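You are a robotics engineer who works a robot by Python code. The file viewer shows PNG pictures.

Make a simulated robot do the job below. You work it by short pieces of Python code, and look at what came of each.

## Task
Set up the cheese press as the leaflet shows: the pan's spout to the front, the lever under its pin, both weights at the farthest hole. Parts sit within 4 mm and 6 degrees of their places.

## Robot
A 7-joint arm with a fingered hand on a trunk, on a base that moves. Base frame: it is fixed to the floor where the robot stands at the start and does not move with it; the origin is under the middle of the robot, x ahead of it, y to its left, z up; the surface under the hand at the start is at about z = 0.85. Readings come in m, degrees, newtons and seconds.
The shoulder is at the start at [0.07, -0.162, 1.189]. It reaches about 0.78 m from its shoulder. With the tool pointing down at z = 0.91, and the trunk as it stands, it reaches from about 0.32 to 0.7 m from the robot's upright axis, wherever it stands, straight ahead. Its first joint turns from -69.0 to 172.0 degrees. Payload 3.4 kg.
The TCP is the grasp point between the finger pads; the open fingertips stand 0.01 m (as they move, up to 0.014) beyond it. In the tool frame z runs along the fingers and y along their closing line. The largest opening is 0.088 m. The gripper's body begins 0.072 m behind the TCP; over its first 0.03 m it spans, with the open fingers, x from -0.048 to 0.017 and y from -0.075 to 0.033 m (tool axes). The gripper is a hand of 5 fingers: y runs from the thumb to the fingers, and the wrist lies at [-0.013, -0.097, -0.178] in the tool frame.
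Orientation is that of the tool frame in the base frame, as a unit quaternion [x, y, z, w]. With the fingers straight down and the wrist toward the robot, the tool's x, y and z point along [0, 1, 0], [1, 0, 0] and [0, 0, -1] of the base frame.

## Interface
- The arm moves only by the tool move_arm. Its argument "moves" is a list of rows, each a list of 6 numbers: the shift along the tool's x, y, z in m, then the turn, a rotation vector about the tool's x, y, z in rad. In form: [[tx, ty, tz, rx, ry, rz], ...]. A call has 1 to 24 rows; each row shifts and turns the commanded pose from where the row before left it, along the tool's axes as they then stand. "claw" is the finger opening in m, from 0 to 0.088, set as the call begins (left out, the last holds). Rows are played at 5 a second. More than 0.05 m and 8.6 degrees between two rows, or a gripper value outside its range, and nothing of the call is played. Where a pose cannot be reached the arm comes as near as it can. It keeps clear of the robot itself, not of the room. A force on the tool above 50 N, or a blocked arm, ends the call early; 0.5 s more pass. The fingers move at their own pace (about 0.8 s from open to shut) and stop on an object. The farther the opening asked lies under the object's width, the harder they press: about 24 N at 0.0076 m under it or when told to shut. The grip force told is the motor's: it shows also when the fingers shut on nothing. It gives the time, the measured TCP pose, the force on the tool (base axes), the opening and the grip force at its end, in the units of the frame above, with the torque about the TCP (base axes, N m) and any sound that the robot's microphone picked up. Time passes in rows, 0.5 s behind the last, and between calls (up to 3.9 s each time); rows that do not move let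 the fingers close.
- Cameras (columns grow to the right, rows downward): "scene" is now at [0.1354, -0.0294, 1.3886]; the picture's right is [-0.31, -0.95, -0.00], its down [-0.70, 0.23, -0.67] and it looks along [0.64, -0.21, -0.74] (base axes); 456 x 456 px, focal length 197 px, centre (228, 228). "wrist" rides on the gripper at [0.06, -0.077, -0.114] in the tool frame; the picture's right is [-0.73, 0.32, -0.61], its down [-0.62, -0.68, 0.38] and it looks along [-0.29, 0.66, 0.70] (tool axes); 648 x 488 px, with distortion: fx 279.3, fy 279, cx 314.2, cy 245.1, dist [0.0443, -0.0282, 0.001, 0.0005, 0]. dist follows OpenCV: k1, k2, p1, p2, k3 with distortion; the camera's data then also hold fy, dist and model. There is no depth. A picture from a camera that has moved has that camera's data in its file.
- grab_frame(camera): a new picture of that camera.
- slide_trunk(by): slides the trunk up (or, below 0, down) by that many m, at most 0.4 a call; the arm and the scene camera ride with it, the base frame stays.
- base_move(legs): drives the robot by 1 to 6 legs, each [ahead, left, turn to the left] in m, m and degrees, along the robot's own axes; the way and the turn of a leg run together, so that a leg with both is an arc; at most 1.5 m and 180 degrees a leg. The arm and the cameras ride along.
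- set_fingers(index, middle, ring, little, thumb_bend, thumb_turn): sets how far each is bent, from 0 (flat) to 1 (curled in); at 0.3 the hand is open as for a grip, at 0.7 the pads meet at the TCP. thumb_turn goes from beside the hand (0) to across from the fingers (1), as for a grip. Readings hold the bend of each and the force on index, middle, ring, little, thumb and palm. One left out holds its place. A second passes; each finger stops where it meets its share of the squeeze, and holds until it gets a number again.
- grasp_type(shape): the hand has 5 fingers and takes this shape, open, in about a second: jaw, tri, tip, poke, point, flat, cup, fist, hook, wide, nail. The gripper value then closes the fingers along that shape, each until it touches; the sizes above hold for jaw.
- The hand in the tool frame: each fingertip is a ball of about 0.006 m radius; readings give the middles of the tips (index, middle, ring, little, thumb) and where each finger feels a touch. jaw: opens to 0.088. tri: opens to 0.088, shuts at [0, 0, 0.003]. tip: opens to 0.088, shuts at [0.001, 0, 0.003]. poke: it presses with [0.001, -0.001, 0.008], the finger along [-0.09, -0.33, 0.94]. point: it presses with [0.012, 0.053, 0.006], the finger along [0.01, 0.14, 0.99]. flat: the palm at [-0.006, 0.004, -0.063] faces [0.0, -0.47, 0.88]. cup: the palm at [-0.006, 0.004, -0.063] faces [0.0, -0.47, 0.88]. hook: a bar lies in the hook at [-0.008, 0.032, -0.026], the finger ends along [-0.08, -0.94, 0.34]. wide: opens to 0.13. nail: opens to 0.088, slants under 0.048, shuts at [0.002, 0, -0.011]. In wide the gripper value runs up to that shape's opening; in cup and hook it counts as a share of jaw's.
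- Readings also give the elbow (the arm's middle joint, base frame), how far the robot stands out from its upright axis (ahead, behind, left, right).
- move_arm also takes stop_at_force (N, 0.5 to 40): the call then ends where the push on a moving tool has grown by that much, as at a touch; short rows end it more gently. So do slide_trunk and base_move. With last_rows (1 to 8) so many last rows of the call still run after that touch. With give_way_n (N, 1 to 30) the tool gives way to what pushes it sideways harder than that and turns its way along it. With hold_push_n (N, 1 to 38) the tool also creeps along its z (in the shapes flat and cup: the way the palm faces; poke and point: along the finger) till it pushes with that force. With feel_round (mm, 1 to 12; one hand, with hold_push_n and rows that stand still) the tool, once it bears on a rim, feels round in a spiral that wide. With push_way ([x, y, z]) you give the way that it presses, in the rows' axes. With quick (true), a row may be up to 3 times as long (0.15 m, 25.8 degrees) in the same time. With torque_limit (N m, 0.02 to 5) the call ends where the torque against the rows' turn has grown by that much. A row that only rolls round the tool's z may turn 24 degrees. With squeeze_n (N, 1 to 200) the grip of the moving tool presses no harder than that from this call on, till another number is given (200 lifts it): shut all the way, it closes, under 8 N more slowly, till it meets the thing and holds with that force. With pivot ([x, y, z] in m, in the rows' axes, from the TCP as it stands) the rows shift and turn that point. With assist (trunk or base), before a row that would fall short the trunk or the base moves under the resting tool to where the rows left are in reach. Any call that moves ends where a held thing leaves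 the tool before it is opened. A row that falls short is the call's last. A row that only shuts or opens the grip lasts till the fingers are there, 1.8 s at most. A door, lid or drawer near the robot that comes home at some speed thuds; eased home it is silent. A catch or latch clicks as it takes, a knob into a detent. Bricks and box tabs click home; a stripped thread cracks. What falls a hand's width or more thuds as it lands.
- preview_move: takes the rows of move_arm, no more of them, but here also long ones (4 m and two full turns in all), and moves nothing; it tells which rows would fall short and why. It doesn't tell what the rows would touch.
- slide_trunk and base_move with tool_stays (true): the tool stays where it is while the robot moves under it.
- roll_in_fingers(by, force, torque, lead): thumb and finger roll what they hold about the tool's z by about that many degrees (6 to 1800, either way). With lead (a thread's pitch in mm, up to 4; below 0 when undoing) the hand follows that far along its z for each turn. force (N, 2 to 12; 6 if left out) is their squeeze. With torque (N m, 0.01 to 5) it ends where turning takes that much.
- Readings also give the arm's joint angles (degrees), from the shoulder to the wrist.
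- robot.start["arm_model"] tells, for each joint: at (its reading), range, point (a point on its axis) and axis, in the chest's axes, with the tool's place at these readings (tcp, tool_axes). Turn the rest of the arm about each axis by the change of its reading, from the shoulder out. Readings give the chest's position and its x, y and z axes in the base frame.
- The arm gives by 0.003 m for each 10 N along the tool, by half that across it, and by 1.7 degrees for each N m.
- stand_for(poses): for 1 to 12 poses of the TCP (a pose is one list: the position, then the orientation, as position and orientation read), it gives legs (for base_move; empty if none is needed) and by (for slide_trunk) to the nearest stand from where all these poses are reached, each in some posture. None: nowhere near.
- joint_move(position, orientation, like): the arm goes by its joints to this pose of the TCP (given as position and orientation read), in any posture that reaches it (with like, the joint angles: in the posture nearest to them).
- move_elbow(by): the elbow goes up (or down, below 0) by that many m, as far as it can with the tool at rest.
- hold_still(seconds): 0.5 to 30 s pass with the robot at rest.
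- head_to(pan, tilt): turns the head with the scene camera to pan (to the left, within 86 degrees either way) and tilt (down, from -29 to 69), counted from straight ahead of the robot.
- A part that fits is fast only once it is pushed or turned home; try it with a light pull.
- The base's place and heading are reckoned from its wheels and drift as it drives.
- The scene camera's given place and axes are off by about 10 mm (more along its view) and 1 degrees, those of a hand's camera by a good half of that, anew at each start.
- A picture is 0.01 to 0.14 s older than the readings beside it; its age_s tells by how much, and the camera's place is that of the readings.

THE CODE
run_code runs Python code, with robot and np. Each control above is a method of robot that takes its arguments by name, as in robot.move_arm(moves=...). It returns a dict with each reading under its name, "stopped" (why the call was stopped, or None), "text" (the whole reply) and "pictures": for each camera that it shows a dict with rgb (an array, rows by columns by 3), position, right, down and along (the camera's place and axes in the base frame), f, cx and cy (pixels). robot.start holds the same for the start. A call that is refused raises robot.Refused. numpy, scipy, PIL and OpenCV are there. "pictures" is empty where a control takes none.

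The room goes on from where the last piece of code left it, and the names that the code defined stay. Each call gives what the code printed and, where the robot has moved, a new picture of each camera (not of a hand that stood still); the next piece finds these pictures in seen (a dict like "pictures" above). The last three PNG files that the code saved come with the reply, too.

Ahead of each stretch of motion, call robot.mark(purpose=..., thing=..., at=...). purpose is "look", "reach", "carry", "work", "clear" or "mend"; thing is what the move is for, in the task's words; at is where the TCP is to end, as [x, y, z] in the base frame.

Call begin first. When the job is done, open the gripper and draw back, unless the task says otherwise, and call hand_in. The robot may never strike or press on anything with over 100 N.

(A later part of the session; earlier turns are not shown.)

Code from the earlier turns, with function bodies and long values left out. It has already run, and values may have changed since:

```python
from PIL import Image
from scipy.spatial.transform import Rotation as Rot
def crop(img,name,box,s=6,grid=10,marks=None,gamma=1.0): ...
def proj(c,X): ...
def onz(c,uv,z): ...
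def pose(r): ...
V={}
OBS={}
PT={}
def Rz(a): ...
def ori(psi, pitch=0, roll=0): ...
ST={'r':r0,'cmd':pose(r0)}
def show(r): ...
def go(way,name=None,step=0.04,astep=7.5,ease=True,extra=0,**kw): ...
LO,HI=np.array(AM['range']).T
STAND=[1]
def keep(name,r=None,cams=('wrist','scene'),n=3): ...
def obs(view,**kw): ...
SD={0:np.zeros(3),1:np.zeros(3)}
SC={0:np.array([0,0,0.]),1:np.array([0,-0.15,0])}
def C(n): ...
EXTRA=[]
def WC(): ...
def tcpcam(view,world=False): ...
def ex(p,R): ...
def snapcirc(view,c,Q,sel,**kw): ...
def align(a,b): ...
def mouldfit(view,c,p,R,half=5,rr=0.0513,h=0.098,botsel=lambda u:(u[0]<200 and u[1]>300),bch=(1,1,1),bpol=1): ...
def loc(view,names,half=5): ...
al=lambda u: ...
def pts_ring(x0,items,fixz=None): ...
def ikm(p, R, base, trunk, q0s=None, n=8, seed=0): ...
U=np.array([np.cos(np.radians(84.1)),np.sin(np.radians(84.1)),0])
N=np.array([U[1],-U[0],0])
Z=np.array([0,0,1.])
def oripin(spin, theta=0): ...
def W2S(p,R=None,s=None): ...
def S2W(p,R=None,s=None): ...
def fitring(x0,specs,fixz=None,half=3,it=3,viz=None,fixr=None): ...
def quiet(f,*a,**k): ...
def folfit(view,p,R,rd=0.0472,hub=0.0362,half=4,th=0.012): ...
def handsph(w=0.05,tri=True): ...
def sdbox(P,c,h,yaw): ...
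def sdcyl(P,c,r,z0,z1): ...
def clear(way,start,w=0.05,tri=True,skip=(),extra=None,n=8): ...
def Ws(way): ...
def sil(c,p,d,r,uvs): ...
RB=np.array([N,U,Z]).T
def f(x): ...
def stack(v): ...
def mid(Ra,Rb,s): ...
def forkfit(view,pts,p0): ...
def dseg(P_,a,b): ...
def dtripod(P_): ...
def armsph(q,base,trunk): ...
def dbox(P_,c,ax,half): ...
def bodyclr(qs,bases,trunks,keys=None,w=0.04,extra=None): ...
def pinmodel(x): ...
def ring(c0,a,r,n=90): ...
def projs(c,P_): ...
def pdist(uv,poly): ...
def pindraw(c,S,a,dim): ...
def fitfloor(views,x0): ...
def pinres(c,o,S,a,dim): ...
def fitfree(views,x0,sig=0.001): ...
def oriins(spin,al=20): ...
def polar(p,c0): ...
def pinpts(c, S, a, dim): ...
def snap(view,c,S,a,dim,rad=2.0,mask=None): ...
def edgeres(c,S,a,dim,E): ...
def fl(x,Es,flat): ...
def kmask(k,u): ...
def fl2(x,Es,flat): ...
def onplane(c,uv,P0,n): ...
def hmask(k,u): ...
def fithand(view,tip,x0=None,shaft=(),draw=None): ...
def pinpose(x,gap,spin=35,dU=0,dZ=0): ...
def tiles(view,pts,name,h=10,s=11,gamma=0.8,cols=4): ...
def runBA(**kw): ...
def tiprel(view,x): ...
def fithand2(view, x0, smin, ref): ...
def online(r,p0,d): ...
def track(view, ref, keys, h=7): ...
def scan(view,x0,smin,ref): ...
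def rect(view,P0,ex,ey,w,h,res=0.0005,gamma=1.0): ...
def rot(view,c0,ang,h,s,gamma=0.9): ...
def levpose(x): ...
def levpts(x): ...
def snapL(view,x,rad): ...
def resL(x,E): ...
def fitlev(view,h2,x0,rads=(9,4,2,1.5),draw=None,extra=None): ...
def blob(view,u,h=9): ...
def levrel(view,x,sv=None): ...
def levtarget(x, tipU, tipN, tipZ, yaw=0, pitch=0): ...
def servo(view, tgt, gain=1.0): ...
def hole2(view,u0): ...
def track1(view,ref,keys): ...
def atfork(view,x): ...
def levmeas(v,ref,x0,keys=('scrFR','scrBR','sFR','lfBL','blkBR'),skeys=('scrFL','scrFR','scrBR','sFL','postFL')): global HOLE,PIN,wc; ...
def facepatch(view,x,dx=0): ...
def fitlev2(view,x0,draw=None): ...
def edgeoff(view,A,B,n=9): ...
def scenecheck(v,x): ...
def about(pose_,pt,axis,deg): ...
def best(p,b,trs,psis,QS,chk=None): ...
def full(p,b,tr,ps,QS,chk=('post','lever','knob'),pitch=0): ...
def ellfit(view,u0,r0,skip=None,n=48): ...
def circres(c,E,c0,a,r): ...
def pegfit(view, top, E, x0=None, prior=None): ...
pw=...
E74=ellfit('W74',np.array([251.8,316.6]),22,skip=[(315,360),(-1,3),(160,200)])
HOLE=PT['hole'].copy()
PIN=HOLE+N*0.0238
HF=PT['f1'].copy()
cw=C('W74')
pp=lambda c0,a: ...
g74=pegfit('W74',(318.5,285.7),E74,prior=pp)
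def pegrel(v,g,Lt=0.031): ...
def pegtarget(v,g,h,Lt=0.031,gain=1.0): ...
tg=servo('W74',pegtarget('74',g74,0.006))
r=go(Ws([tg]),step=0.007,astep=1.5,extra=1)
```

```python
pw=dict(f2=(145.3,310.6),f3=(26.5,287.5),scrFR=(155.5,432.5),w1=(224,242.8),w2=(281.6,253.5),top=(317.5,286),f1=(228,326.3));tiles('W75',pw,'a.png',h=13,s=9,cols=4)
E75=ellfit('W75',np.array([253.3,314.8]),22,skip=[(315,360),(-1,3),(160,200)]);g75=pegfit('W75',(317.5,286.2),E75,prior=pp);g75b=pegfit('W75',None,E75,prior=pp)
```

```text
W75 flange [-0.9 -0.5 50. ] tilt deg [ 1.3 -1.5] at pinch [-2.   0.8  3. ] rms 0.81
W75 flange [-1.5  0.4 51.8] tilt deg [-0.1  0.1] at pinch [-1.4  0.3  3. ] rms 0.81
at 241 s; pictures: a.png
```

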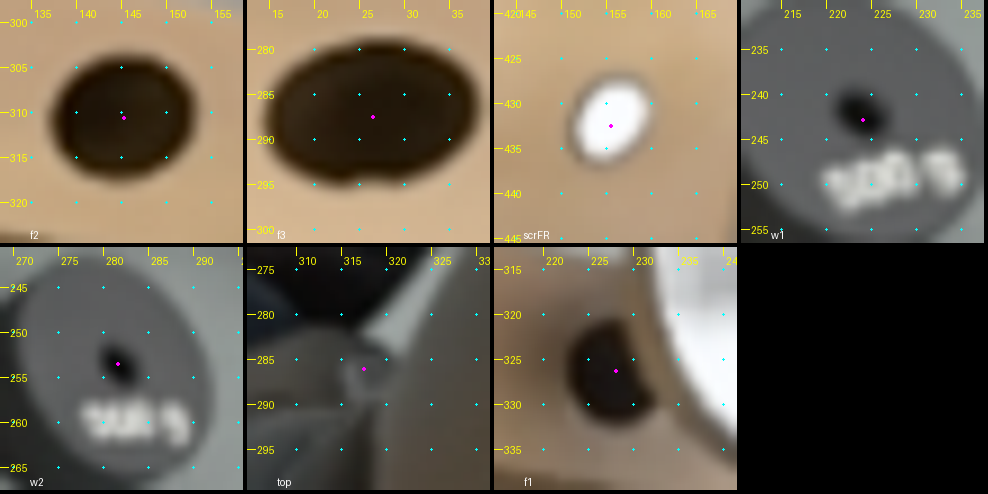

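```python
obs('W75',f2=(145.1,310.5),f3=(26.6,287.3),scrFR=(155.5,431.9),w1=(223.8,242.3),w2=(281.7,253.7),f1=(228.0,326.5));track1('S75','S74',['scrFL','scrBL','scrBR','f2','f3','w1'])
runBA(verbose=False);wc=WC();HF=PT['f1'].copy();print({k:(proj(C('W75'),PT[k])-OBS[k]['W75']).round(1).tolist() for k in OBS if 'W75' in OBS[k]})
g75=pegfit('W75',(318.3,286.3),E75,prior=pp);Fw,aw=pegrel('75',g75);pegrel('75',g75b)
print(proj(C('S75'),HF))
```

```text
{'scrFR': [-0.1, 0.0], 'w2': [0.1, -0.1], 'w1': [-0.0, -0.1], 'f1': [-0.0, 0.0], 'f2': [0.0, 0.1], 'f3': [0.0, -0.0]}
W75 flange [-0.9 -0.6 49.7] tilt deg [ 1.6 -1.7] at pinch [-2.2  0.8  3. ] rms 0.88
flange rel [ 0.4 -0.8 36. ] tip rel [ 1.5 -1.2  5. ] lean [ 1.9 -0.8]
[array([350.4, 215.5]), array([346.3, 220.1]), array([345.5, 221. ]), array([344.7, 221.9])]
flange rel [ 1.2 -1.9 34. ] tip rel [ 2.8 -3.5  3.1] lean [ 2.9 -3. ]
[array([350.3, 215.7]), array([346.4, 220.1]), array([345.6, 221. ]), array([344.9, 221.8])]
[344.4846 222.5145]
at 241 s; pictures: none, as the robot has not moved
```

```python
pc,Rc=S2W(*ST['cmd']);t1=pc-N*0.0013+U*0.0011-Z*0.002;t2=t1-Z*0.031
r=go(Ws([(t1,Rc),(t2,Rc)]),step=0.003,ease=False,stop_at_force=2.5,extra=1);keep('76');print(r['fingertips'])
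if r['stopped']: ST['cmd']=W2S(online(r,t1,-Z),Rc)
print('went',(t1-S2W(pose(r)[0]))[2])
crop(V['W76']['rgb'],'a.png',(130,240,350,380),4.6,grid=10,gamma=0.7);crop(V['S76']['rgb'],'b.png',(320,200,375,240),18,grid=5,gamma=0.8)
```

```text
t 242.5 p [ 0.4097 -0.2655  1.1747] err mm [-0.1 -2.3 24.7] deg [ 0.1 -0.3  0.1] F [0.7, -0.3, 0.5] T [-0.01, -0.04, -0.04] w 0.0 g 5.2 ff [0.1, 0.0, 0.0, 0.1, 0.1, 0.1] stopped stopped in row 5: the force on the tool changed by as much as was asked; the commanded pose now lies on the row's line, as far along as the tool got
   q [112.9, 107.0, -122.2, 115.3, -131.5, 54.6, -130.7] elbow [0.051, -0.2314, 1.3833] chest [0.0472, 0.2312, 1.4226]
   > joints allow a turn about the tool's z of: [40.0, -20.0]
   > heard: thud
   > stopped in row 5: the force on the tool changed by as much as was asked; the commanded pose now lies on the row's line, as far along as the tool got
[[0.0027, 0.0039, 0.0034], [-0.0084, -0.0035, -0.0487], [-0.0213, -0.0046, -0.0542], [-0.0313, -0.005, -0.0583], [0.0004, -0.0056, 0.0018]]
went 0.006349536762453534
at 243 s; pictures: scene, wrist, a.png, b.png
```

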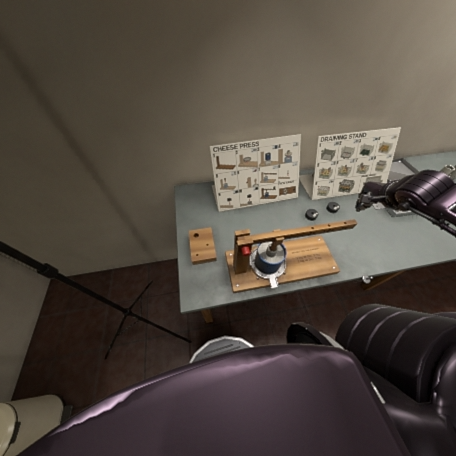

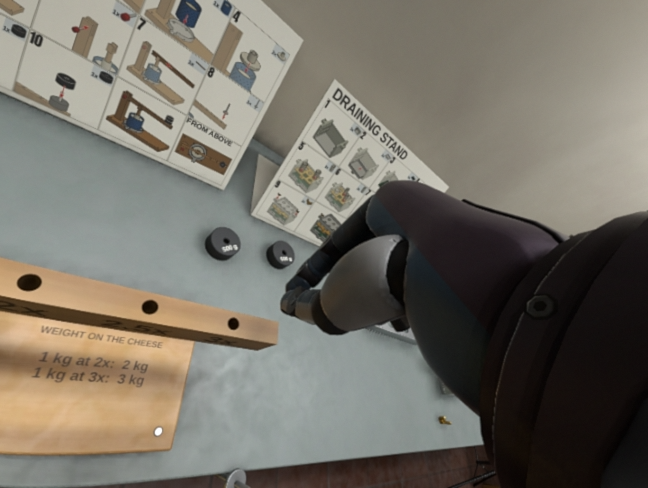

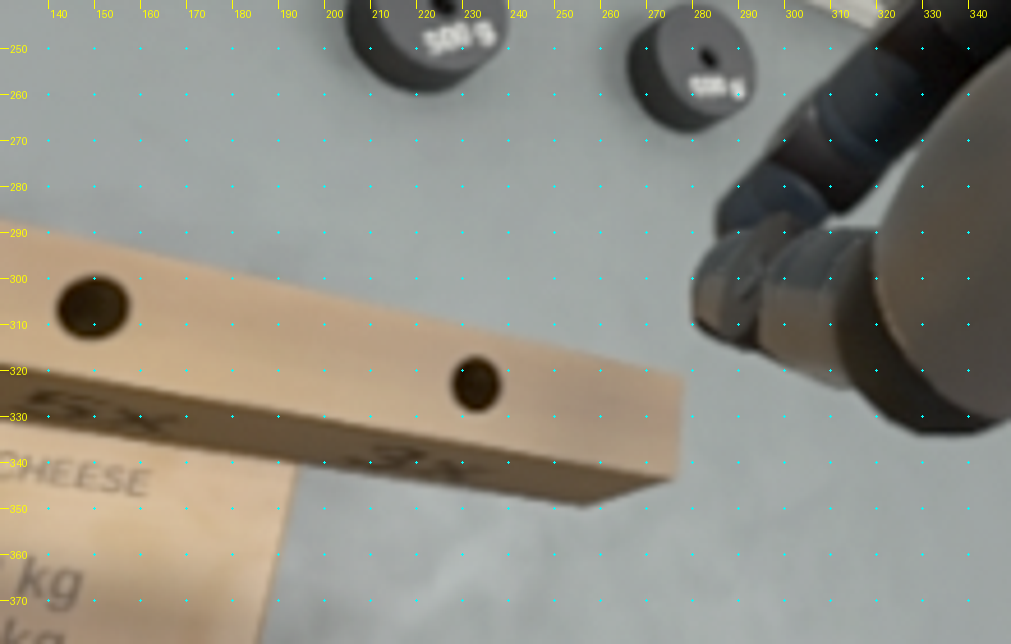

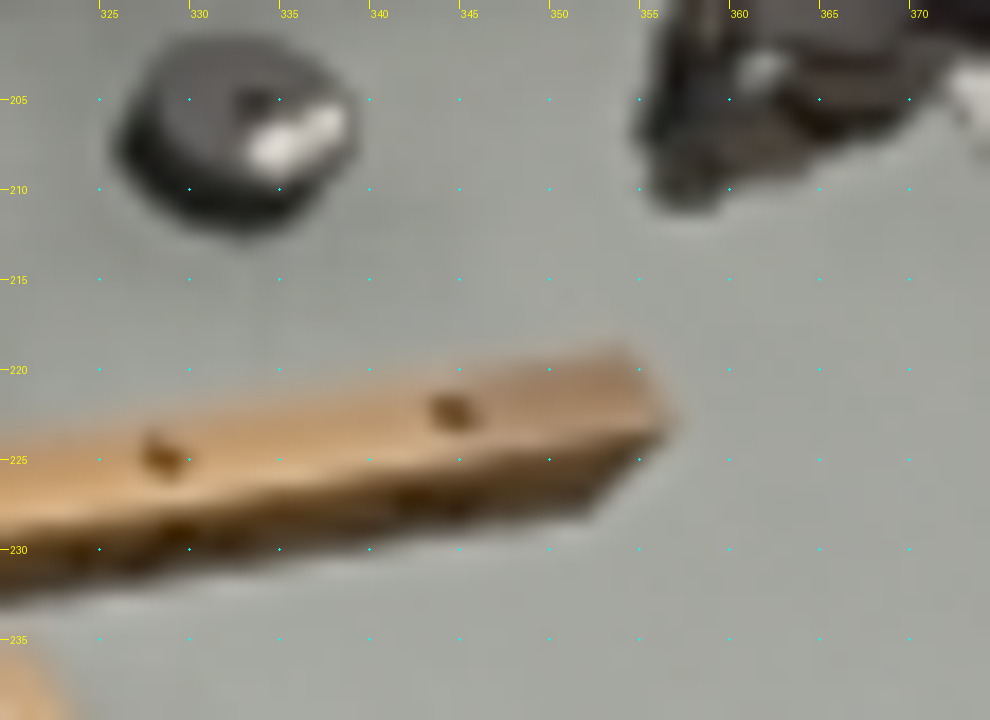

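```python
robot.mark(purpose='mend',thing='peg',at=pose(r)[0].tolist())
r=robot.hold_still(seconds=2);ST['r']=r;print(r['text'].split('\n')[-3:])
keep('77');Image.fromarray((255*(V['S77']['rgb']/255.)**0.6).astype(np.uint8)).resize((1000,1000),Image.BICUBIC).save('a.png')
```

```text
['chest axes: [[0.9997, -0.0237, 0.0003], [0.0237, 0.9997, 0.0026], [-0.0003, -0.0026, 1.0]]', 'head pan, tilt: [-14.9, 55.0]', 'heard: thud']
at 245 s; pictures: scene, wrist, a.png
```

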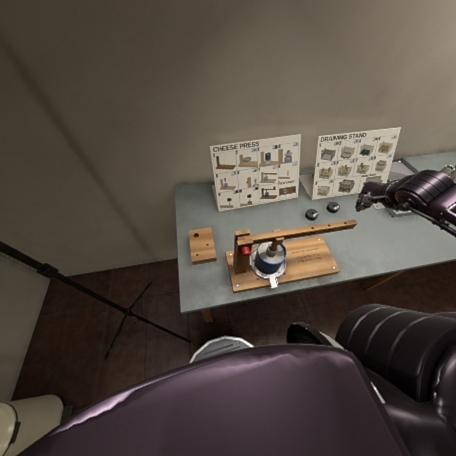

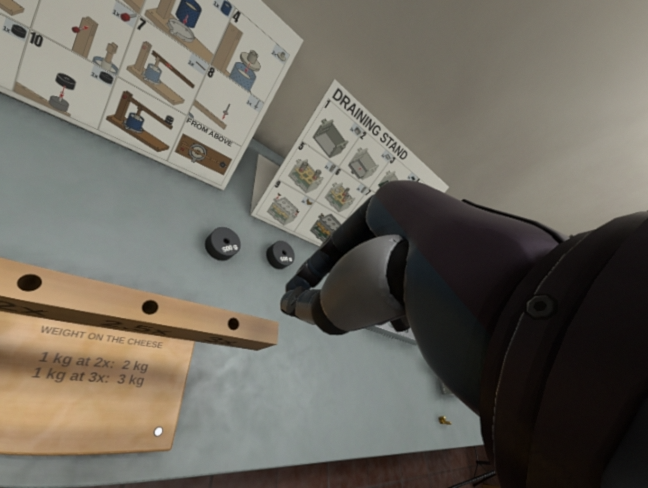

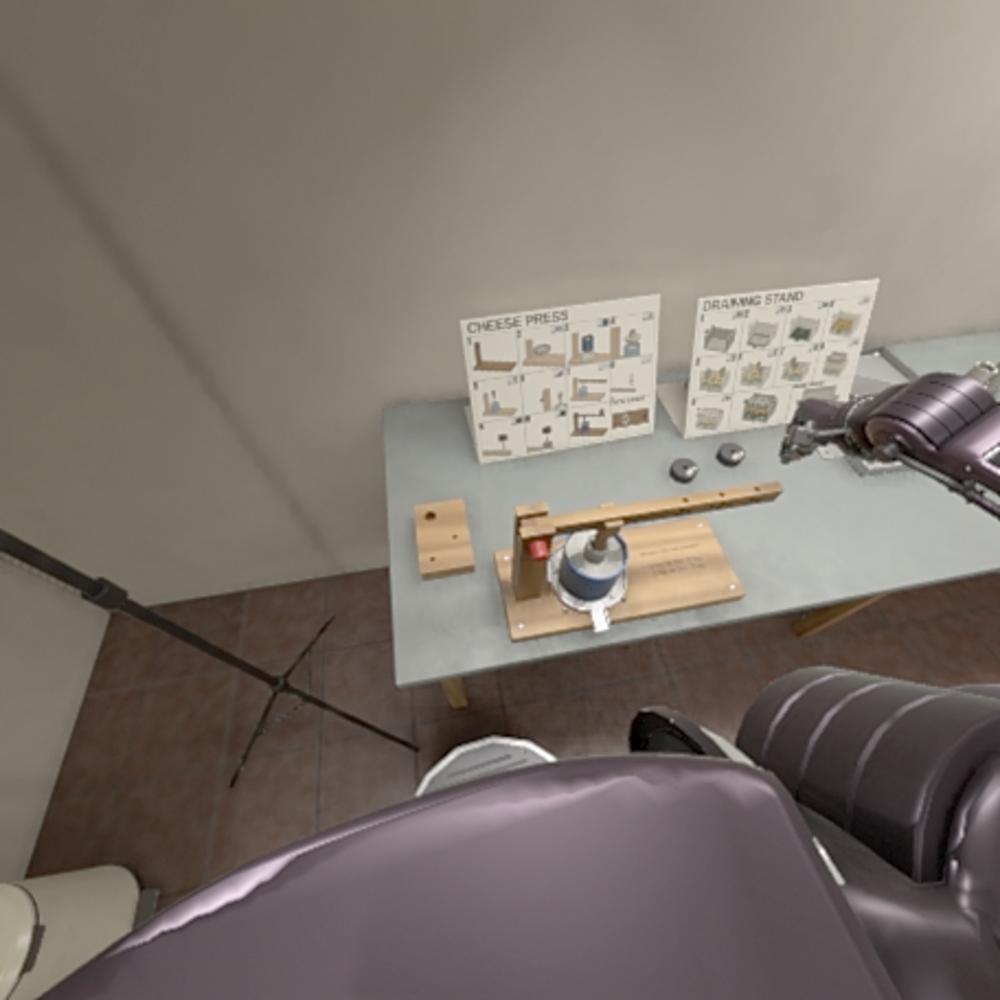

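```python
robot.mark(purpose='mend',thing='peg',at=[0.1,-0.55,0.01])
r=robot.base_move(legs=[[0,0,-75]]);ST['r']=r;ST['cmd']=pose(r);show(r);print(r['robot x, y, heading'])
STAND[0]=9;SD[9]=SD[8].copy();SC[9]=SC[8].copy();keep('78')
crop(V['S78']['rgb'],'a.png',(0,0,456,456),2.2,grid=50,gamma=0.6)
```

```text
t 248.6 p [-0.3545 -0.2322  1.1749] err mm [0. 0. 0.] deg [0. 0. 0.] F [-0.1, -0.3, 1.2] T [0.0, 0.0, -0.02] w 0.0 g 4.9 ff [0.0, 0.1, 0.0, 0.0, 0.0, 0.0] stopped None
   q [112.9, 107.0, -122.2, 115.3, -131.5, 54.6, -130.7] elbow [-0.401, 0.1249, 1.3796] chest [0.0438, 0.2345, 1.4223]
[0.0472, 0.2356, -78.0]
at 249 s; pictures: scene, wrist, a.png
```

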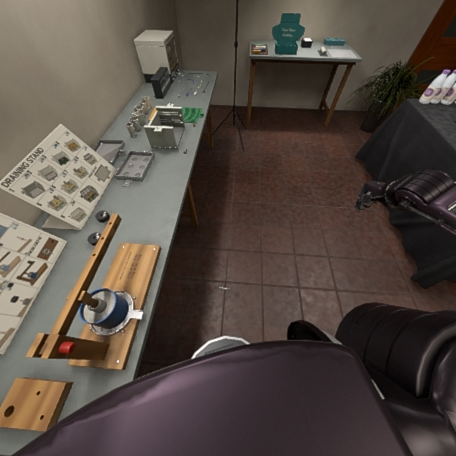

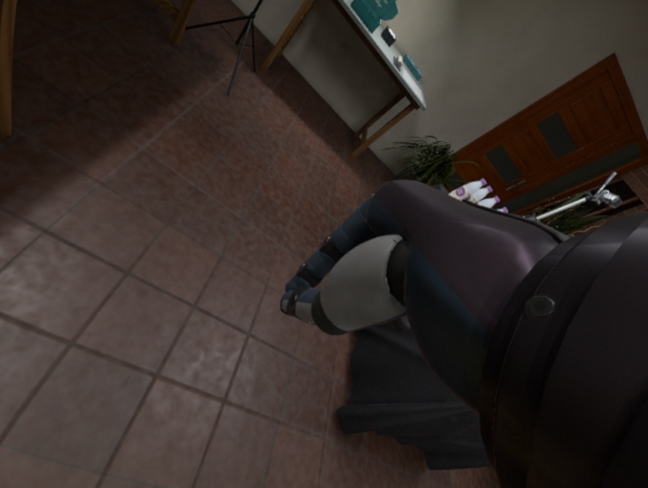

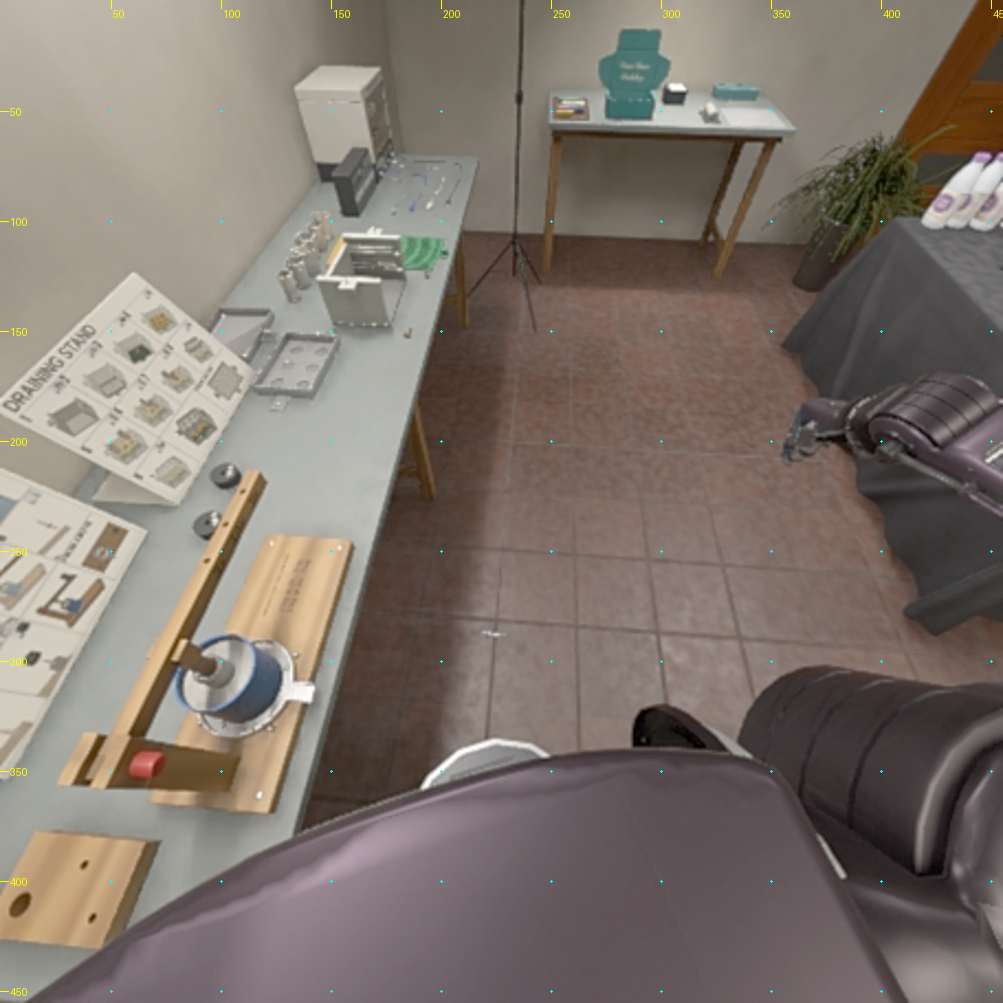

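```python
keep('78',cams=('scene',),n=8)
crop(V['S78']['rgb'],'a.png',(208,277,240,298),30,grid=5,gamma=0.8)
cs=C('S78');ps={k:proj(cs,PT[k]) for k in('scrFL','scrFR','scrBR','f1','f2','f3','w1','w2')};tiles('S78',ps,'b.png',h=9,s=12)
```

```text
at 249 s; pictures: a.png, b.png
```

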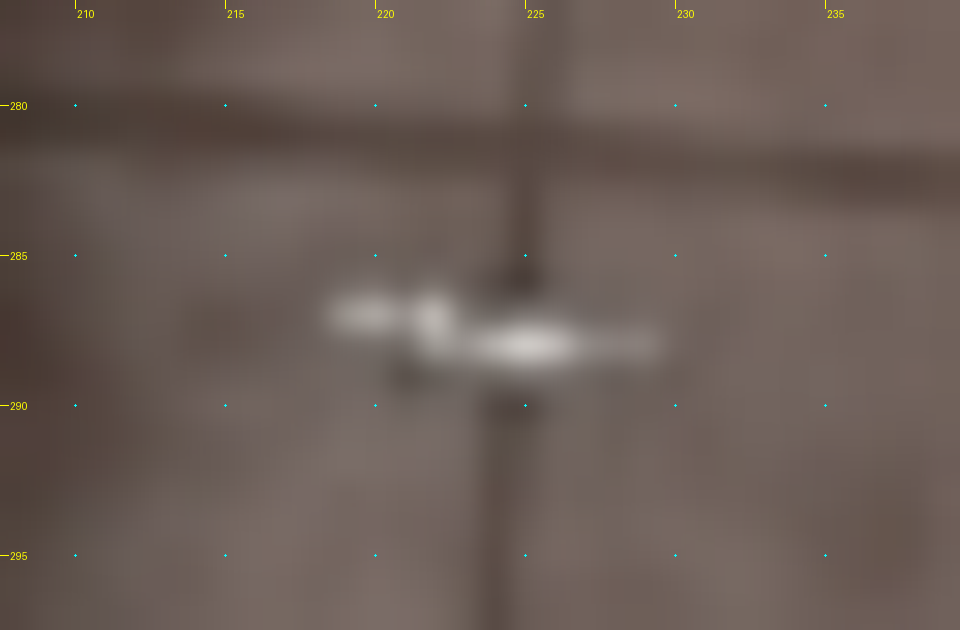

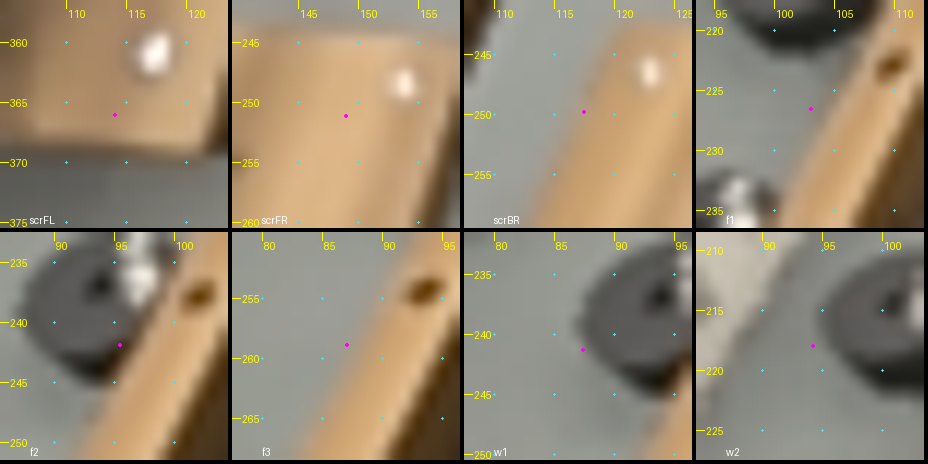

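```python
obs('S78',scrFL=(117.4,361.0),scrFR=(153.8,248.4),scrBR=(123.0,246.5),f1=(109.9,222.9),f2=(102.0,237.9),f3=(93.4,254.4),w1=(93.9,236.9),w2=(101.0,214.6))
SC[9]=np.array([0.05,0.23,0]);SD[9]=np.r_[(S2W([0.05,0.23,0],s=8)-SC[9])[:2],SD[8][2]+0.035]
runBA(verbose=False);wc=WC();cs=C('S78');print(SD[9],{k:(proj(cs,PT[k])-OBS[k]['S78']).round(1).tolist() for k in OBS if 'S78' in OBS[k]})
B9=(*S2W([0.0472,0.2356,0])[:2],-78+np.degrees(SD[9][2]));print(B9)
sh=onz(cs,(218.3,286.9),0.021);fl_=onz(cs,(221.7,287.4),0.0155);lg=onz(cs,(229.6,288.1),0.004);print(sh,fl_,lg,np.degrees(np.arctan2(*(lg-sh)[1::-1])))
for nm,px in(('skirt',(413,277)),('skirt2',(356,157)),('leg',(195,226))): print(nm,onz(cs,px,0))
```

```text
[ 0.0036 -0.0031  0.044 ] {'scrFR': [0.1, 0.1], 'w2': [-0.1, -0.1], 'scrBR': [-0.1, -0.1], 'scrFL': [-0.1, -0.1], 'w1': [-0.2, 0.3], 'f1': [-0.1, 0.1], 'f2': [0.1, -0.1], 'f3': [0.2, -0.0]}
(np.float64(0.05052271528284455), np.float64(0.23234248138553), np.float64(-75.48120157030772))
[ 0.1114 -0.4011  0.021 ] [ 0.084  -0.3982  0.0155] [ 0.0198 -0.3947  0.004 ] 176.03310191351466
skirt [-1.5429 -0.4572 -0.    ]
skirt2 [-1.6999 -2.0977  0.    ]
leg [ 0.3461 -1.0223  0.    ]
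at 249 s; pictures: none, as the robot has not moved
```

```python
PG=fl_+(lg-fl_)/np.linalg.norm(lg-fl_)*0.019;RPG=ori(86,0,-11);print(PG,RPG[:,0])
def orilev(phi):
    z=np.array([np.cos(np.radians(phi)),np.sin(np.radians(phi)),0]);return np.array([Z,np.cross(z,Z),z]).T
def ikall(p,R,b,tr,n=10,seed=0):
    rng=np.random.default_rng(seed);out=[]
    for q in [[40,30,-100,70,60,-40,0],[40,30,-100,70,-120,40,-170],[40,30,-100,70,-120,40,170],[60,30,-60,90,0,40,0],[60,30,-60,90,0,-40,170],[60,30,-60,90,0,-40,-170],[40,20,-40,90,100,40,-100],[40,20,-40,90,-80,-40,80]]:
        m=ikm(p,R,b,tr,[q])
        if m[0]>5 and not any(np.abs(m[1]-o[1]).max()<25 for o in out): out.append((float(m[0]),m[1]))
    return [(a,b_.astype(int).tolist()) for a,b_ in sorted(out,key=lambda t:-t[0])]
for b in[(-0.22,-0.15,0),(-0.18,-0.08,0),(-0.28,-0.25,0)]:
    print(b,'floor',ikall(PG,RPG,b,-0.62))
    for phi in(-10,20,50):
        for tr in(0.05,0.2): print('    ',phi,tr,ikall(HF+Z*0.05,orilev(phi),b,tr))
```

```text
[ 0.0653 -0.3972  0.0122] [-0.9792  0.0685 -0.1908]
(-0.22, -0.15, 0) floor [(59.1, [18, 61, -77, 85, -53, 20, 60]), (49.6, [8, 59, -62, 85, 114, -25, -113]), (26.0, [47, 58, -121, 85, 20, 14, 2]), (7.8, [57, 54, -139, 85, -128, -20, 157])]
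     -10 0.05 [(7.6, [35, -15, -16, 85, 100, 71, -35]), (7.4, [35, -16, -16, 85, -80, -71, 145])]
     -10 0.2 [(10.3, [29, -13, -17, 64, 90, 68, -5])]
     20 0.05 [(23.4, [28, 0, -16, 105, -39, -54, 124]), (15.8, [34, 15, -31, 105, 144, 65, -39]), (10.9, [39, 21, -40, 105, -33, -70, 149])]
     20 0.2 [(33.1, [22, 11, -31, 86, 120, 48, -13]), (11.1, [19, 5, -21, 86, -64, -40, 161])]
     50 0.05 [(40.1, [29, 18, -12, 104, 17, -38, 98]), (28.6, [40, 39, -39, 104, -3, -35, 143]), (15.8, [85, 50, -104, 104, -25, -45, -156]), (7.3, [77, 51, -93, 104, 157, 43, 16])]
     50 0.2 [(42.6, [21, 20, -20, 85, -3, -9, 118]), (41.0, [40, 39, -63, 85, 123, 29, 23]), (38.4, [19, 15, -14, 85, 23, -10, 87]), (28.9, [55, 42, -88, 85, -55, -41, -143])]
(-0.18, -0.08, 0) floor [(54.7, [15, 67, -81, 79, -22, 26, 28]), (38.6, [-8, 61, -44, 79, 125, -35, -132]), (6.2, [53, 60, -141, 79, -139, -30, 163])]
     -10 0.05 [(12.9, [27, -10, -11, 103, 108, 67, -46]), (12.7, [27, -10, -11, 103, -73, -66, 134])]
     -10 0.2 [(17.2, [18, -6, -13, 84, 95, 62, -14]), (6.2, [18, -6, -13, 84, -85, -61, 166])]
     20 0.05 [(26.6, [21, 5, -5, 117, -25, -53, 113]), (11.2, [22, 14, -13, 117, 153, 58, -55]), (10.4, [33, 36, -37, 117, 154, 71, -27]), (8.6, [36, 39, -41, 117, -26, -72, 156])]
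     20 0.2 [(38.2, [11, 15, -18, 98, 126, 39, -22]), (23.8, [22, 32, -43, 98, 130, 57, -3]), (19.8, [8, -3, 2, 98, -46, -22, 130]), (12.6, [11, 16, -19, 98, -54, -40, 159])]
     50 0.05 [(32.9, [27, 48, -25, 111, 9, -29, 135]), (32.9, [21, 32, -7, 111, 27, -35, 101]), (22.5, [87, 64, -109, 111, -33, -40, -150]), (16.1, [83, 64, -104, 111, 148, 39, 28]), (9.2, [62, 64, -76, 111, 155, 34, 12])]
     50 0.2 [(51.3, [12, 28, -13, 92, 34, -7, 86]), (49.7, [35, 52, -63, 92, 114, 29, 37]), (38.0, [52, 54, -88, 92, -63, -40, -134])]
(-0.28, -0.25, 0) floor [(59.2, [27, 48, -81, 85, 90, -20, -78]), (59.2, [25, 48, -77, 85, -92, 22, 102])]
     -10 0.05 []
     -10 0.2 []
     20 0.05 [(19.3, [46, -1, -37, 79, -47, -62, 150]), (17.8, [43, -5, -30, 79, 129, 58, -34])]
     20 0.2 [(20.3, [40, -3, -42, 56, 113, 53, 2]), (7.8, [55, 6, -80, 56, -38, -69, -164])]
     50 0.05 [(35.3, [44, 12, -32, 85, -6, -33, 126]), (17.3, [87, 28, -107, 85, -19, -47, -155])]
     50 0.2 [(39.0, [44, 16, -55, 63, 119, 23, 15]), (21.7, [32, -1, -14, 63, 1, -4, 96]), (20.0, [53, 20, -76, 63, -55, -33, -152])]
at 249 s; pictures: none, as the robot has not moved
```

```python
d=Rz(-B9[2])@np.r_[-0.2-B9[0],-0.12-B9[1],0];print(d)
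robot.mark(purpose='mend',thing='peg',at=PG.tolist())
r=robot.base_move(legs=[[round(d[0],3),round(d[1],3),0],[0,0,75]]);ST['r']=r;ST['cmd']=pose(r);show(r);print(r['robot x, y, heading'])
bo=r['robot x, y, heading'];STAND[0]=10;SC[10]=np.array([bo[0],bo[1],0]);SD[10]=np.r_[(S2W(SC[10],s=9)-SC[10])[:2],SD[8][2]];keep('79')
cs=C('S79');ps={k:proj(cs,PT[k]) for k in('scrFL','scrFR','scrBR','f1','f2','f3','w1','w2')};tiles('S79',ps,'b.png',h=9,s=12)
crop(V['S79']['rgb'],'a.png',(0,0,456,456),2.2,grid=50,gamma=0.6,marks=[proj(cs,p) for p in(sh,lg)])
```

```text
[ 0.2783 -0.3309  0.    ]
t 254.4 p [ 0.1384 -0.614   1.1759] err mm [0. 0. 0.] deg [0. 0. 0.] F [0.7, -0.1, 0.4] T [0.01, 0.0, 0.01] w 0.0 g 5.2 ff [0.0, 0.1, 0.0, 0.0, 0.1, 0.0] stopped None
   q [112.9, 106.9, -122.2, 115.3, -131.5, 54.6, -130.7] elbow [-0.2209, -0.5812, 1.3838] chest [-0.2273, -0.1218, 1.4225]
[-0.2276, -0.1178, -0.9]
at 254 s; pictures: scene, wrist, b.png, a.png
```

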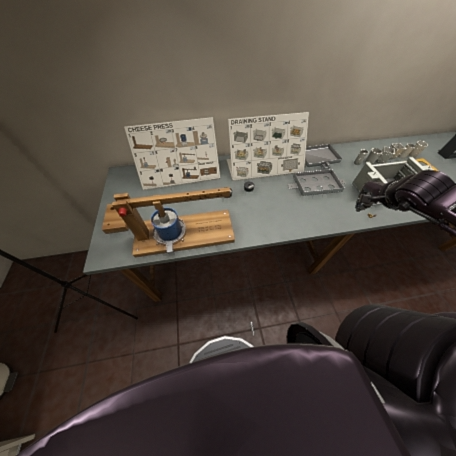

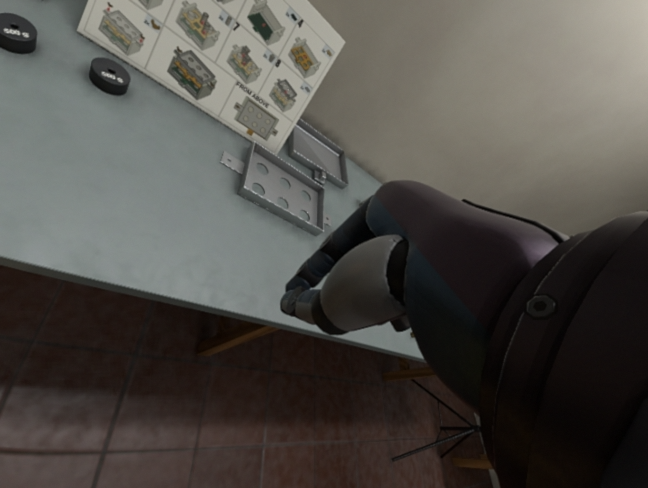

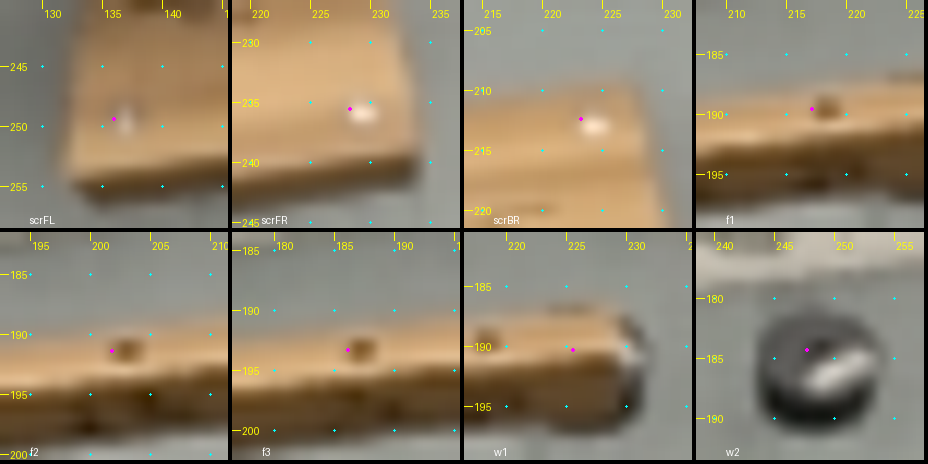

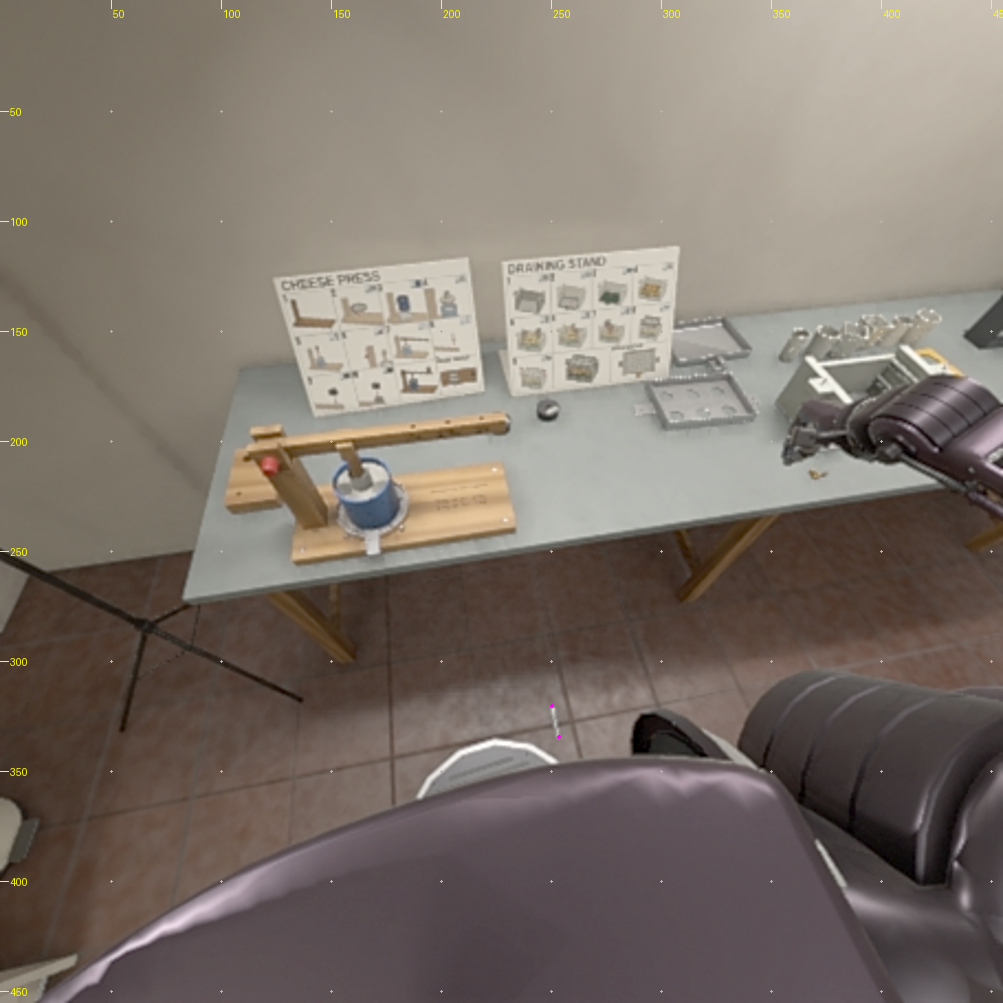

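```python
import inspect
obs('S79',scrFL=(137.0,249.6),scrFR=(229.2,236.0),scrBR=(224.2,213.0),f1=(218.3,189.5),f2=(202.9,191.3),f3=(187.2,193.3),w2=(248.8,184.3))
runBA(verbose=False);wc=WC()
print(SD[10])
c=C('S79')
for k in ['scrFL','scrFR','scrBR','f1','f2','f3','w2','w1']:
    print(k,PT[k],proj(c,PT[k]).round(1),OBS[k].get('S79'))
keep('80',n=6)
Image.fromarray(V['S80']['rgb']).resize((912,912),Image.BICUBIC).save('a.png')
crop(V['S80']['rgb'],'b.png',(232,308,272,348),20,grid=5)
Image.fromarray(V['W80']['rgb']).save('c.png')
print(sh,fl_,lg)
```

```text
[ 0.0207 -0.0117  0.0139]
scrFL [0.3894 0.0968 0.8795] [136.9 249.5] [137.  249.6]
scrFR [ 0.351  -0.2913  0.8796] [229.3 235.8] [229.2 236. ]
scrBR [ 0.4823 -0.3043  0.8795] [224.2 212.5] [224.2 213. ]
f1 [ 0.4207 -0.2673  1.0968] [218.3 189.7] [218.3 189.5]
f2 [ 0.4262 -0.2116  1.0972] [202.9 191.5] [202.9 191.3]
f3 [ 0.4317 -0.1558  1.0976] [187.3 193.4] [187.2 193.3]
w2 [ 0.635  -0.4808  0.8755] [248.7 184.5] [248.8 184.3]
w1 [ 0.6235 -0.3547  0.8755] [226.4 190.5] None
[ 0.1114 -0.4011  0.021 ] [ 0.084  -0.3982  0.0155] [ 0.0198 -0.3947  0.004 ]
at 254 s; pictures: a.png, b.png, c.png
```

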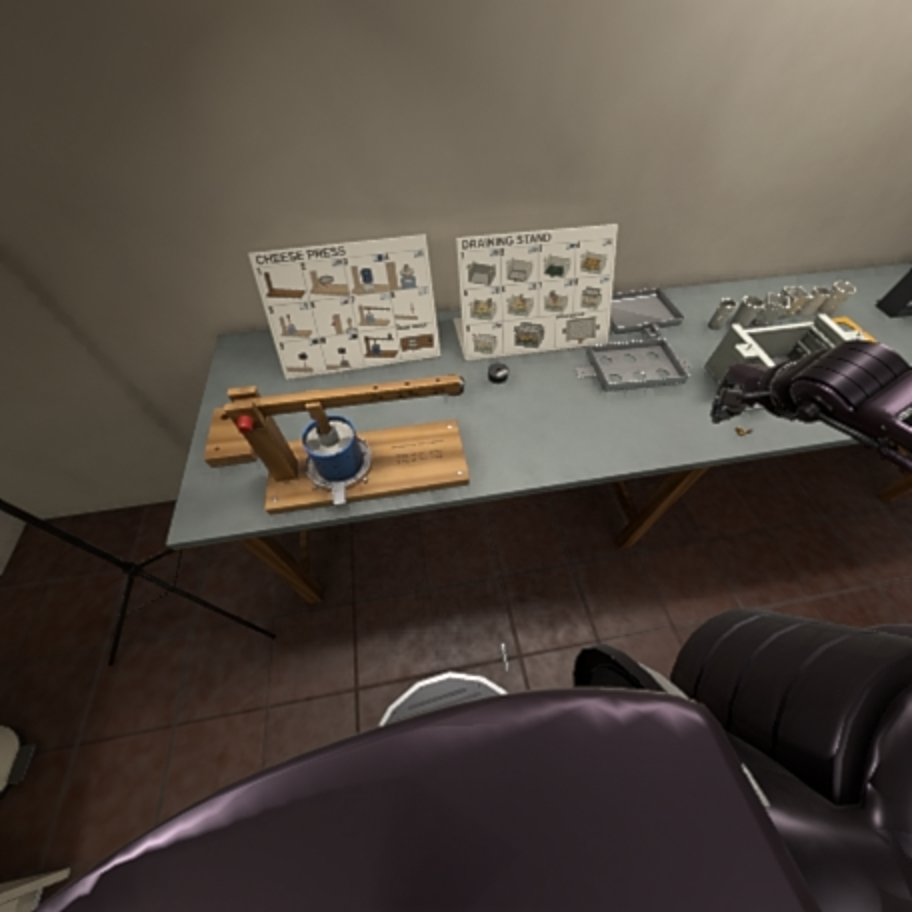

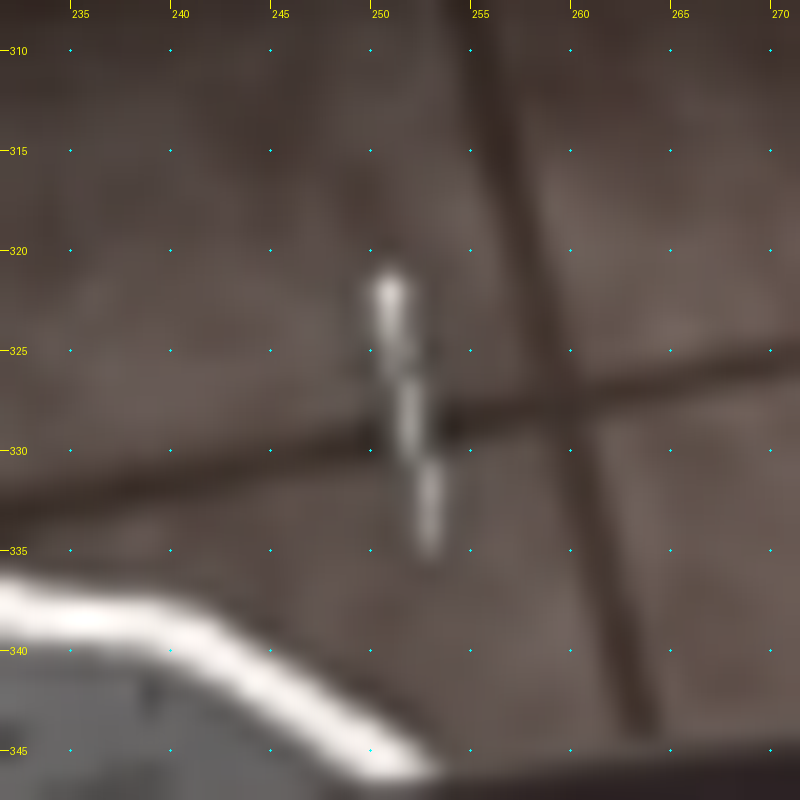

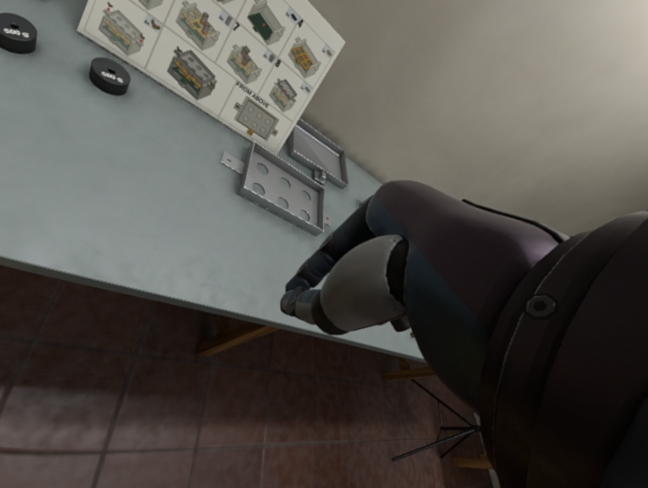

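```python
c=C('S79')
sh=onz(c,(250.9,321.6),0.021);lg=onz(c,(253.0,335.0),0.004);fl_=onz(c,(251.4,325.2),0.0155)
print(sh,lg,fl_,np.linalg.norm(sh-lg),np.degrees(np.arctan2(*(lg-sh)[[1,0]])))
r=ST['r'];print(r['text'])
BASE=S2W([r['robot x, y, heading'][0],r['robot x, y, heading'][1],0]);BH=r['robot x, y, heading'][2]+np.degrees(SD[10][2]);B10=(BASE[0],BASE[1],BH);print(B10)
PG=np.array([0.065,-0.397,0.012]);RPG=ori(86,0,-11)
for tr in (-0.5,-0.565,-0.6,-0.65,-0.7):
    for dz in (0,0.07,0.14):
        print(tr,dz,ikall(PG+[0,0,dz],RPG,B10,tr))
```

```text
[ 0.1065 -0.3983  0.021 ] [ 0.0212 -0.3857  0.004 ] [ 0.0834 -0.3946  0.0155] 0.08789688889424244 171.61589989616675
time: 254.4
position: [0.1384, -0.614, 1.1759]
orientation: [0.858, 0.513, 0.004, 0.035]
force: [0.7, -0.1, 0.4]
wrist_torque: [0.01, 0.0, 0.01]
width: 0.0
grip_force: 5.2
shape: tip
bend: [0.7, 0.99, 1.0, 1.0, 0.7, 1.0]
finger forces: [0.0, 0.1, 0.0, 0.0, 0.1, 0.0]
fingertips: [[0.0011, 0.0037, 0.0028], [-0.0084, -0.0035, -0.0487], [-0.0213, -0.0046, -0.0542], [-0.0313, -0.005, -0.0583], [0.0004, -0.0056, 0.0018]]
joint angles: [112.9, 106.9, -122.2, 115.3, -131.5, 54.6, -130.7]
elbow: [-0.2209, -0.5812, 1.3838]
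trunk travel left (down, up): [-0.908, 0.032]
robot x, y, heading: [-0.2276, -0.1178, -0.9]
stands out: [0.407, 0.261, 0.261, 0.541]
chest position: [-0.2273, -0.1218, 1.4225]
chest axes: [[0.9999, -0.0163, -0.0001], [0.0163, 0.9999, 0.0025], [0.0, -0.0025, 1.0]]
head pan, tilt: [-14.9, 55.0]
(np.float64(-0.20692474861498164), np.float64(-0.1294976410756913), np.float64(-0.10528625240829315))
-0.5 0 [(27.1, [13, 32, -62, 29, -38, 44, 22]), (27.0, [19, 34, -87, 29, -10, 41, 14]), (21.3, [6, 26, -20, 29, 100, -53, -151])]
-0.5 0.07 [(54.6, [13, 53, -74, 68, -37, 26, 38]), (53.2, [24, 54, -94, 68, -12, 23, 22]), (37.4, [5, 51, -59, 68, 127, -31, -133]), (9.7, [46, 47, -137, 68, -132, -29, 162])]
-0.5 0.14 [(54.8, [26, 67, -90, 89, -35, 17, 46]), (54.8, [8, 65, -65, 89, -58, 23, 62]), (46.6, [4, 64, -59, 89, 117, -26, -115])]
-0.565 0 [(54.4, [14, 52, -76, 66, -34, 27, 36]), (51.2, [25, 53, -96, 66, -8, 24, 19]), (39.6, [4, 49, -55, 66, 124, -33, -132]), (9.2, [45, 46, -137, 66, -132, -30, 163])]
-0.565 0.07 [(56.1, [16, 65, -76, 88, -48, 21, 55]), (45.4, [5, 63, -60, 88, 119, -26, -116]), (34.0, [42, 64, -113, 88, 1, 15, 16]), (5.6, [59, 58, -141, 88, -132, -21, 158])]
-0.565 0.14 [(39.8, [0, 74, -53, 104, 109, -25, -100]), (39.7, [32, 77, -92, 104, -53, 16, 67]), (39.7, [11, 76, -66, 104, -66, 22, 77]), (34.9, [35, 77, -95, 104, 129, -16, -115])]
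-0.6 0 [(60.0, [22, 60, -87, 78, -27, 21, 36]), (44.8, [2, 56, -55, 78, 119, -30, -123]), (8.5, [52, 53, -138, 78, -132, -25, 160])]
-0.6 0.07 [(47.5, [11, 70, -68, 97, -61, 22, 68]), (47.5, [1, 68, -55, 97, 112, -26, -107]), (34.5, [45, 70, -112, 97, -17, 13, 33])]
-0.6 0.14 [(32.9, [20, 82, -75, 111, 114, -20, -99]), (32.9, [21, 82, -76, 111, -66, 20, 81])]
-0.65 0 [(52.3, [15, 68, -74, 92, -53, 20, 60]), (48.9, [3, 66, -57, 92, 115, -26, -112]), (30.1, [46, 66, -117, 92, 1, 14, 16])]
-0.65 0.07 [(36.7, [28, 79, -85, 107, 120, -18, -106]), (36.7, [22, 79, -79, 107, -63, 19, 76]), (36.7, [0, 77, -52, 107, 108, -25, -98])]
-0.65 0.14 [(24.4, [1, 88, -50, 120, 110, -23, -91]), (24.3, [8, 89, -58, 120, -70, 23, 89])]
-0.7 0 [(40.8, [24, 76, -83, 103, -57, 18, 70]), (40.8, [0, 73, -53, 103, 109, -25, -101]), (22.1, [59, 74, -125, 103, -17, 11, 35])]
-0.7 0.07 [(27.6, [18, 86, -70, 116, 111, -22, -94]), (27.6, [14, 86, -65, 116, -70, 22, 87])]
-0.7 0.14 [(17.4, [31, 96, -74, 127, 111, -27, -87]), (17.3, [16, 96, -61, 127, -67, 25, 92])]
at 254 s; pictures: none, as the robot has not moved
```

```python
PG=fl_+(lg-fl_)/np.linalg.norm(lg-fl_)*0.022;print(PG)
RPG=ori(83,0,-11);print(RPG.round(3))
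q0=np.array(ST['r']['joint angles']);TR=1.4225-1.189
for trg,dz in ((-0.565,0.12),(-0.565,0.10)):
  pt=PG+[0,0,dz+(TR-trg)]
  for like in ([2,70,-55,98,112,-26,-107],[14,70,-70,98,-60,22,68]):
    m=ikm(pt,RPG,B10,TR,[like]);q1=m[1]
    qs=[q0+(q1-q0)*s for s in np.linspace(0,1,31)]
    P_=np.array([armsph(q,B10,TR)[1] for q in qs])
    a,b=P_[0],P_[-1];d=(b-a)/np.linalg.norm(b-a);dev=np.linalg.norm((P_-a)-np.outer((P_-a)@d,d),axis=1).max()
    print(pt.round(3),m[0],q1,'dev',dev.round(3),'min',P_.min(0).round(3),'max',P_.max(0).round(3),bodyclr(qs,[B10]*31,[TR]*31,keys=('table','board','lever','post','leaflet'),w=0.03))
print(LO,HI)
```

```text
[ 0.062  -0.3915  0.0115]
[[-0.974  0.122  0.189]
 [ 0.12   0.993 -0.023]
 [-0.191  0.    -0.982]]
[ 0.062 -0.392  0.93 ] 42.3 [ -8.  69. -43. 102. 102. -26. -96.] dev 0.214 min [ 0.067 -0.619  0.934] max [ 0.283 -0.393  1.217] {'table': (0.166, 25, 18), 'lever': (0.168, 19, 26)}
[ 0.062 -0.392  0.93 ] 42.2 [  8.  73. -66. 102. -67.  18.  78.] dev 0.078 min [ 0.058 -0.619  0.93 ] max [ 0.195 -0.393  1.178] {}
[ 0.062 -0.392  0.91 ] 46.8 [  -6.   66.  -47.   97.  105.  -26. -101.] dev 0.212 min [ 0.056 -0.619  0.908] max [ 0.287 -0.392  1.208] {'table': (0.149, 25, 18), 'board': (0.197, 25, 26), 'lever': (0.167, 18, 26)}
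[ 0.062 -0.392  0.91 ] 46.8 [  8.  69. -66.  97. -64.  19.  73.] dev 0.084 min [ 0.061 -0.619  0.909] max [ 0.202 -0.389  1.178] {'table': (0.185, 24, 38)}
[ -66.  -23. -147.    2. -164.  -81. -172.] [170. 147. 147. 144. 164.  81. 172.]
at 254 s; pictures: none, as the robot has not moved
```

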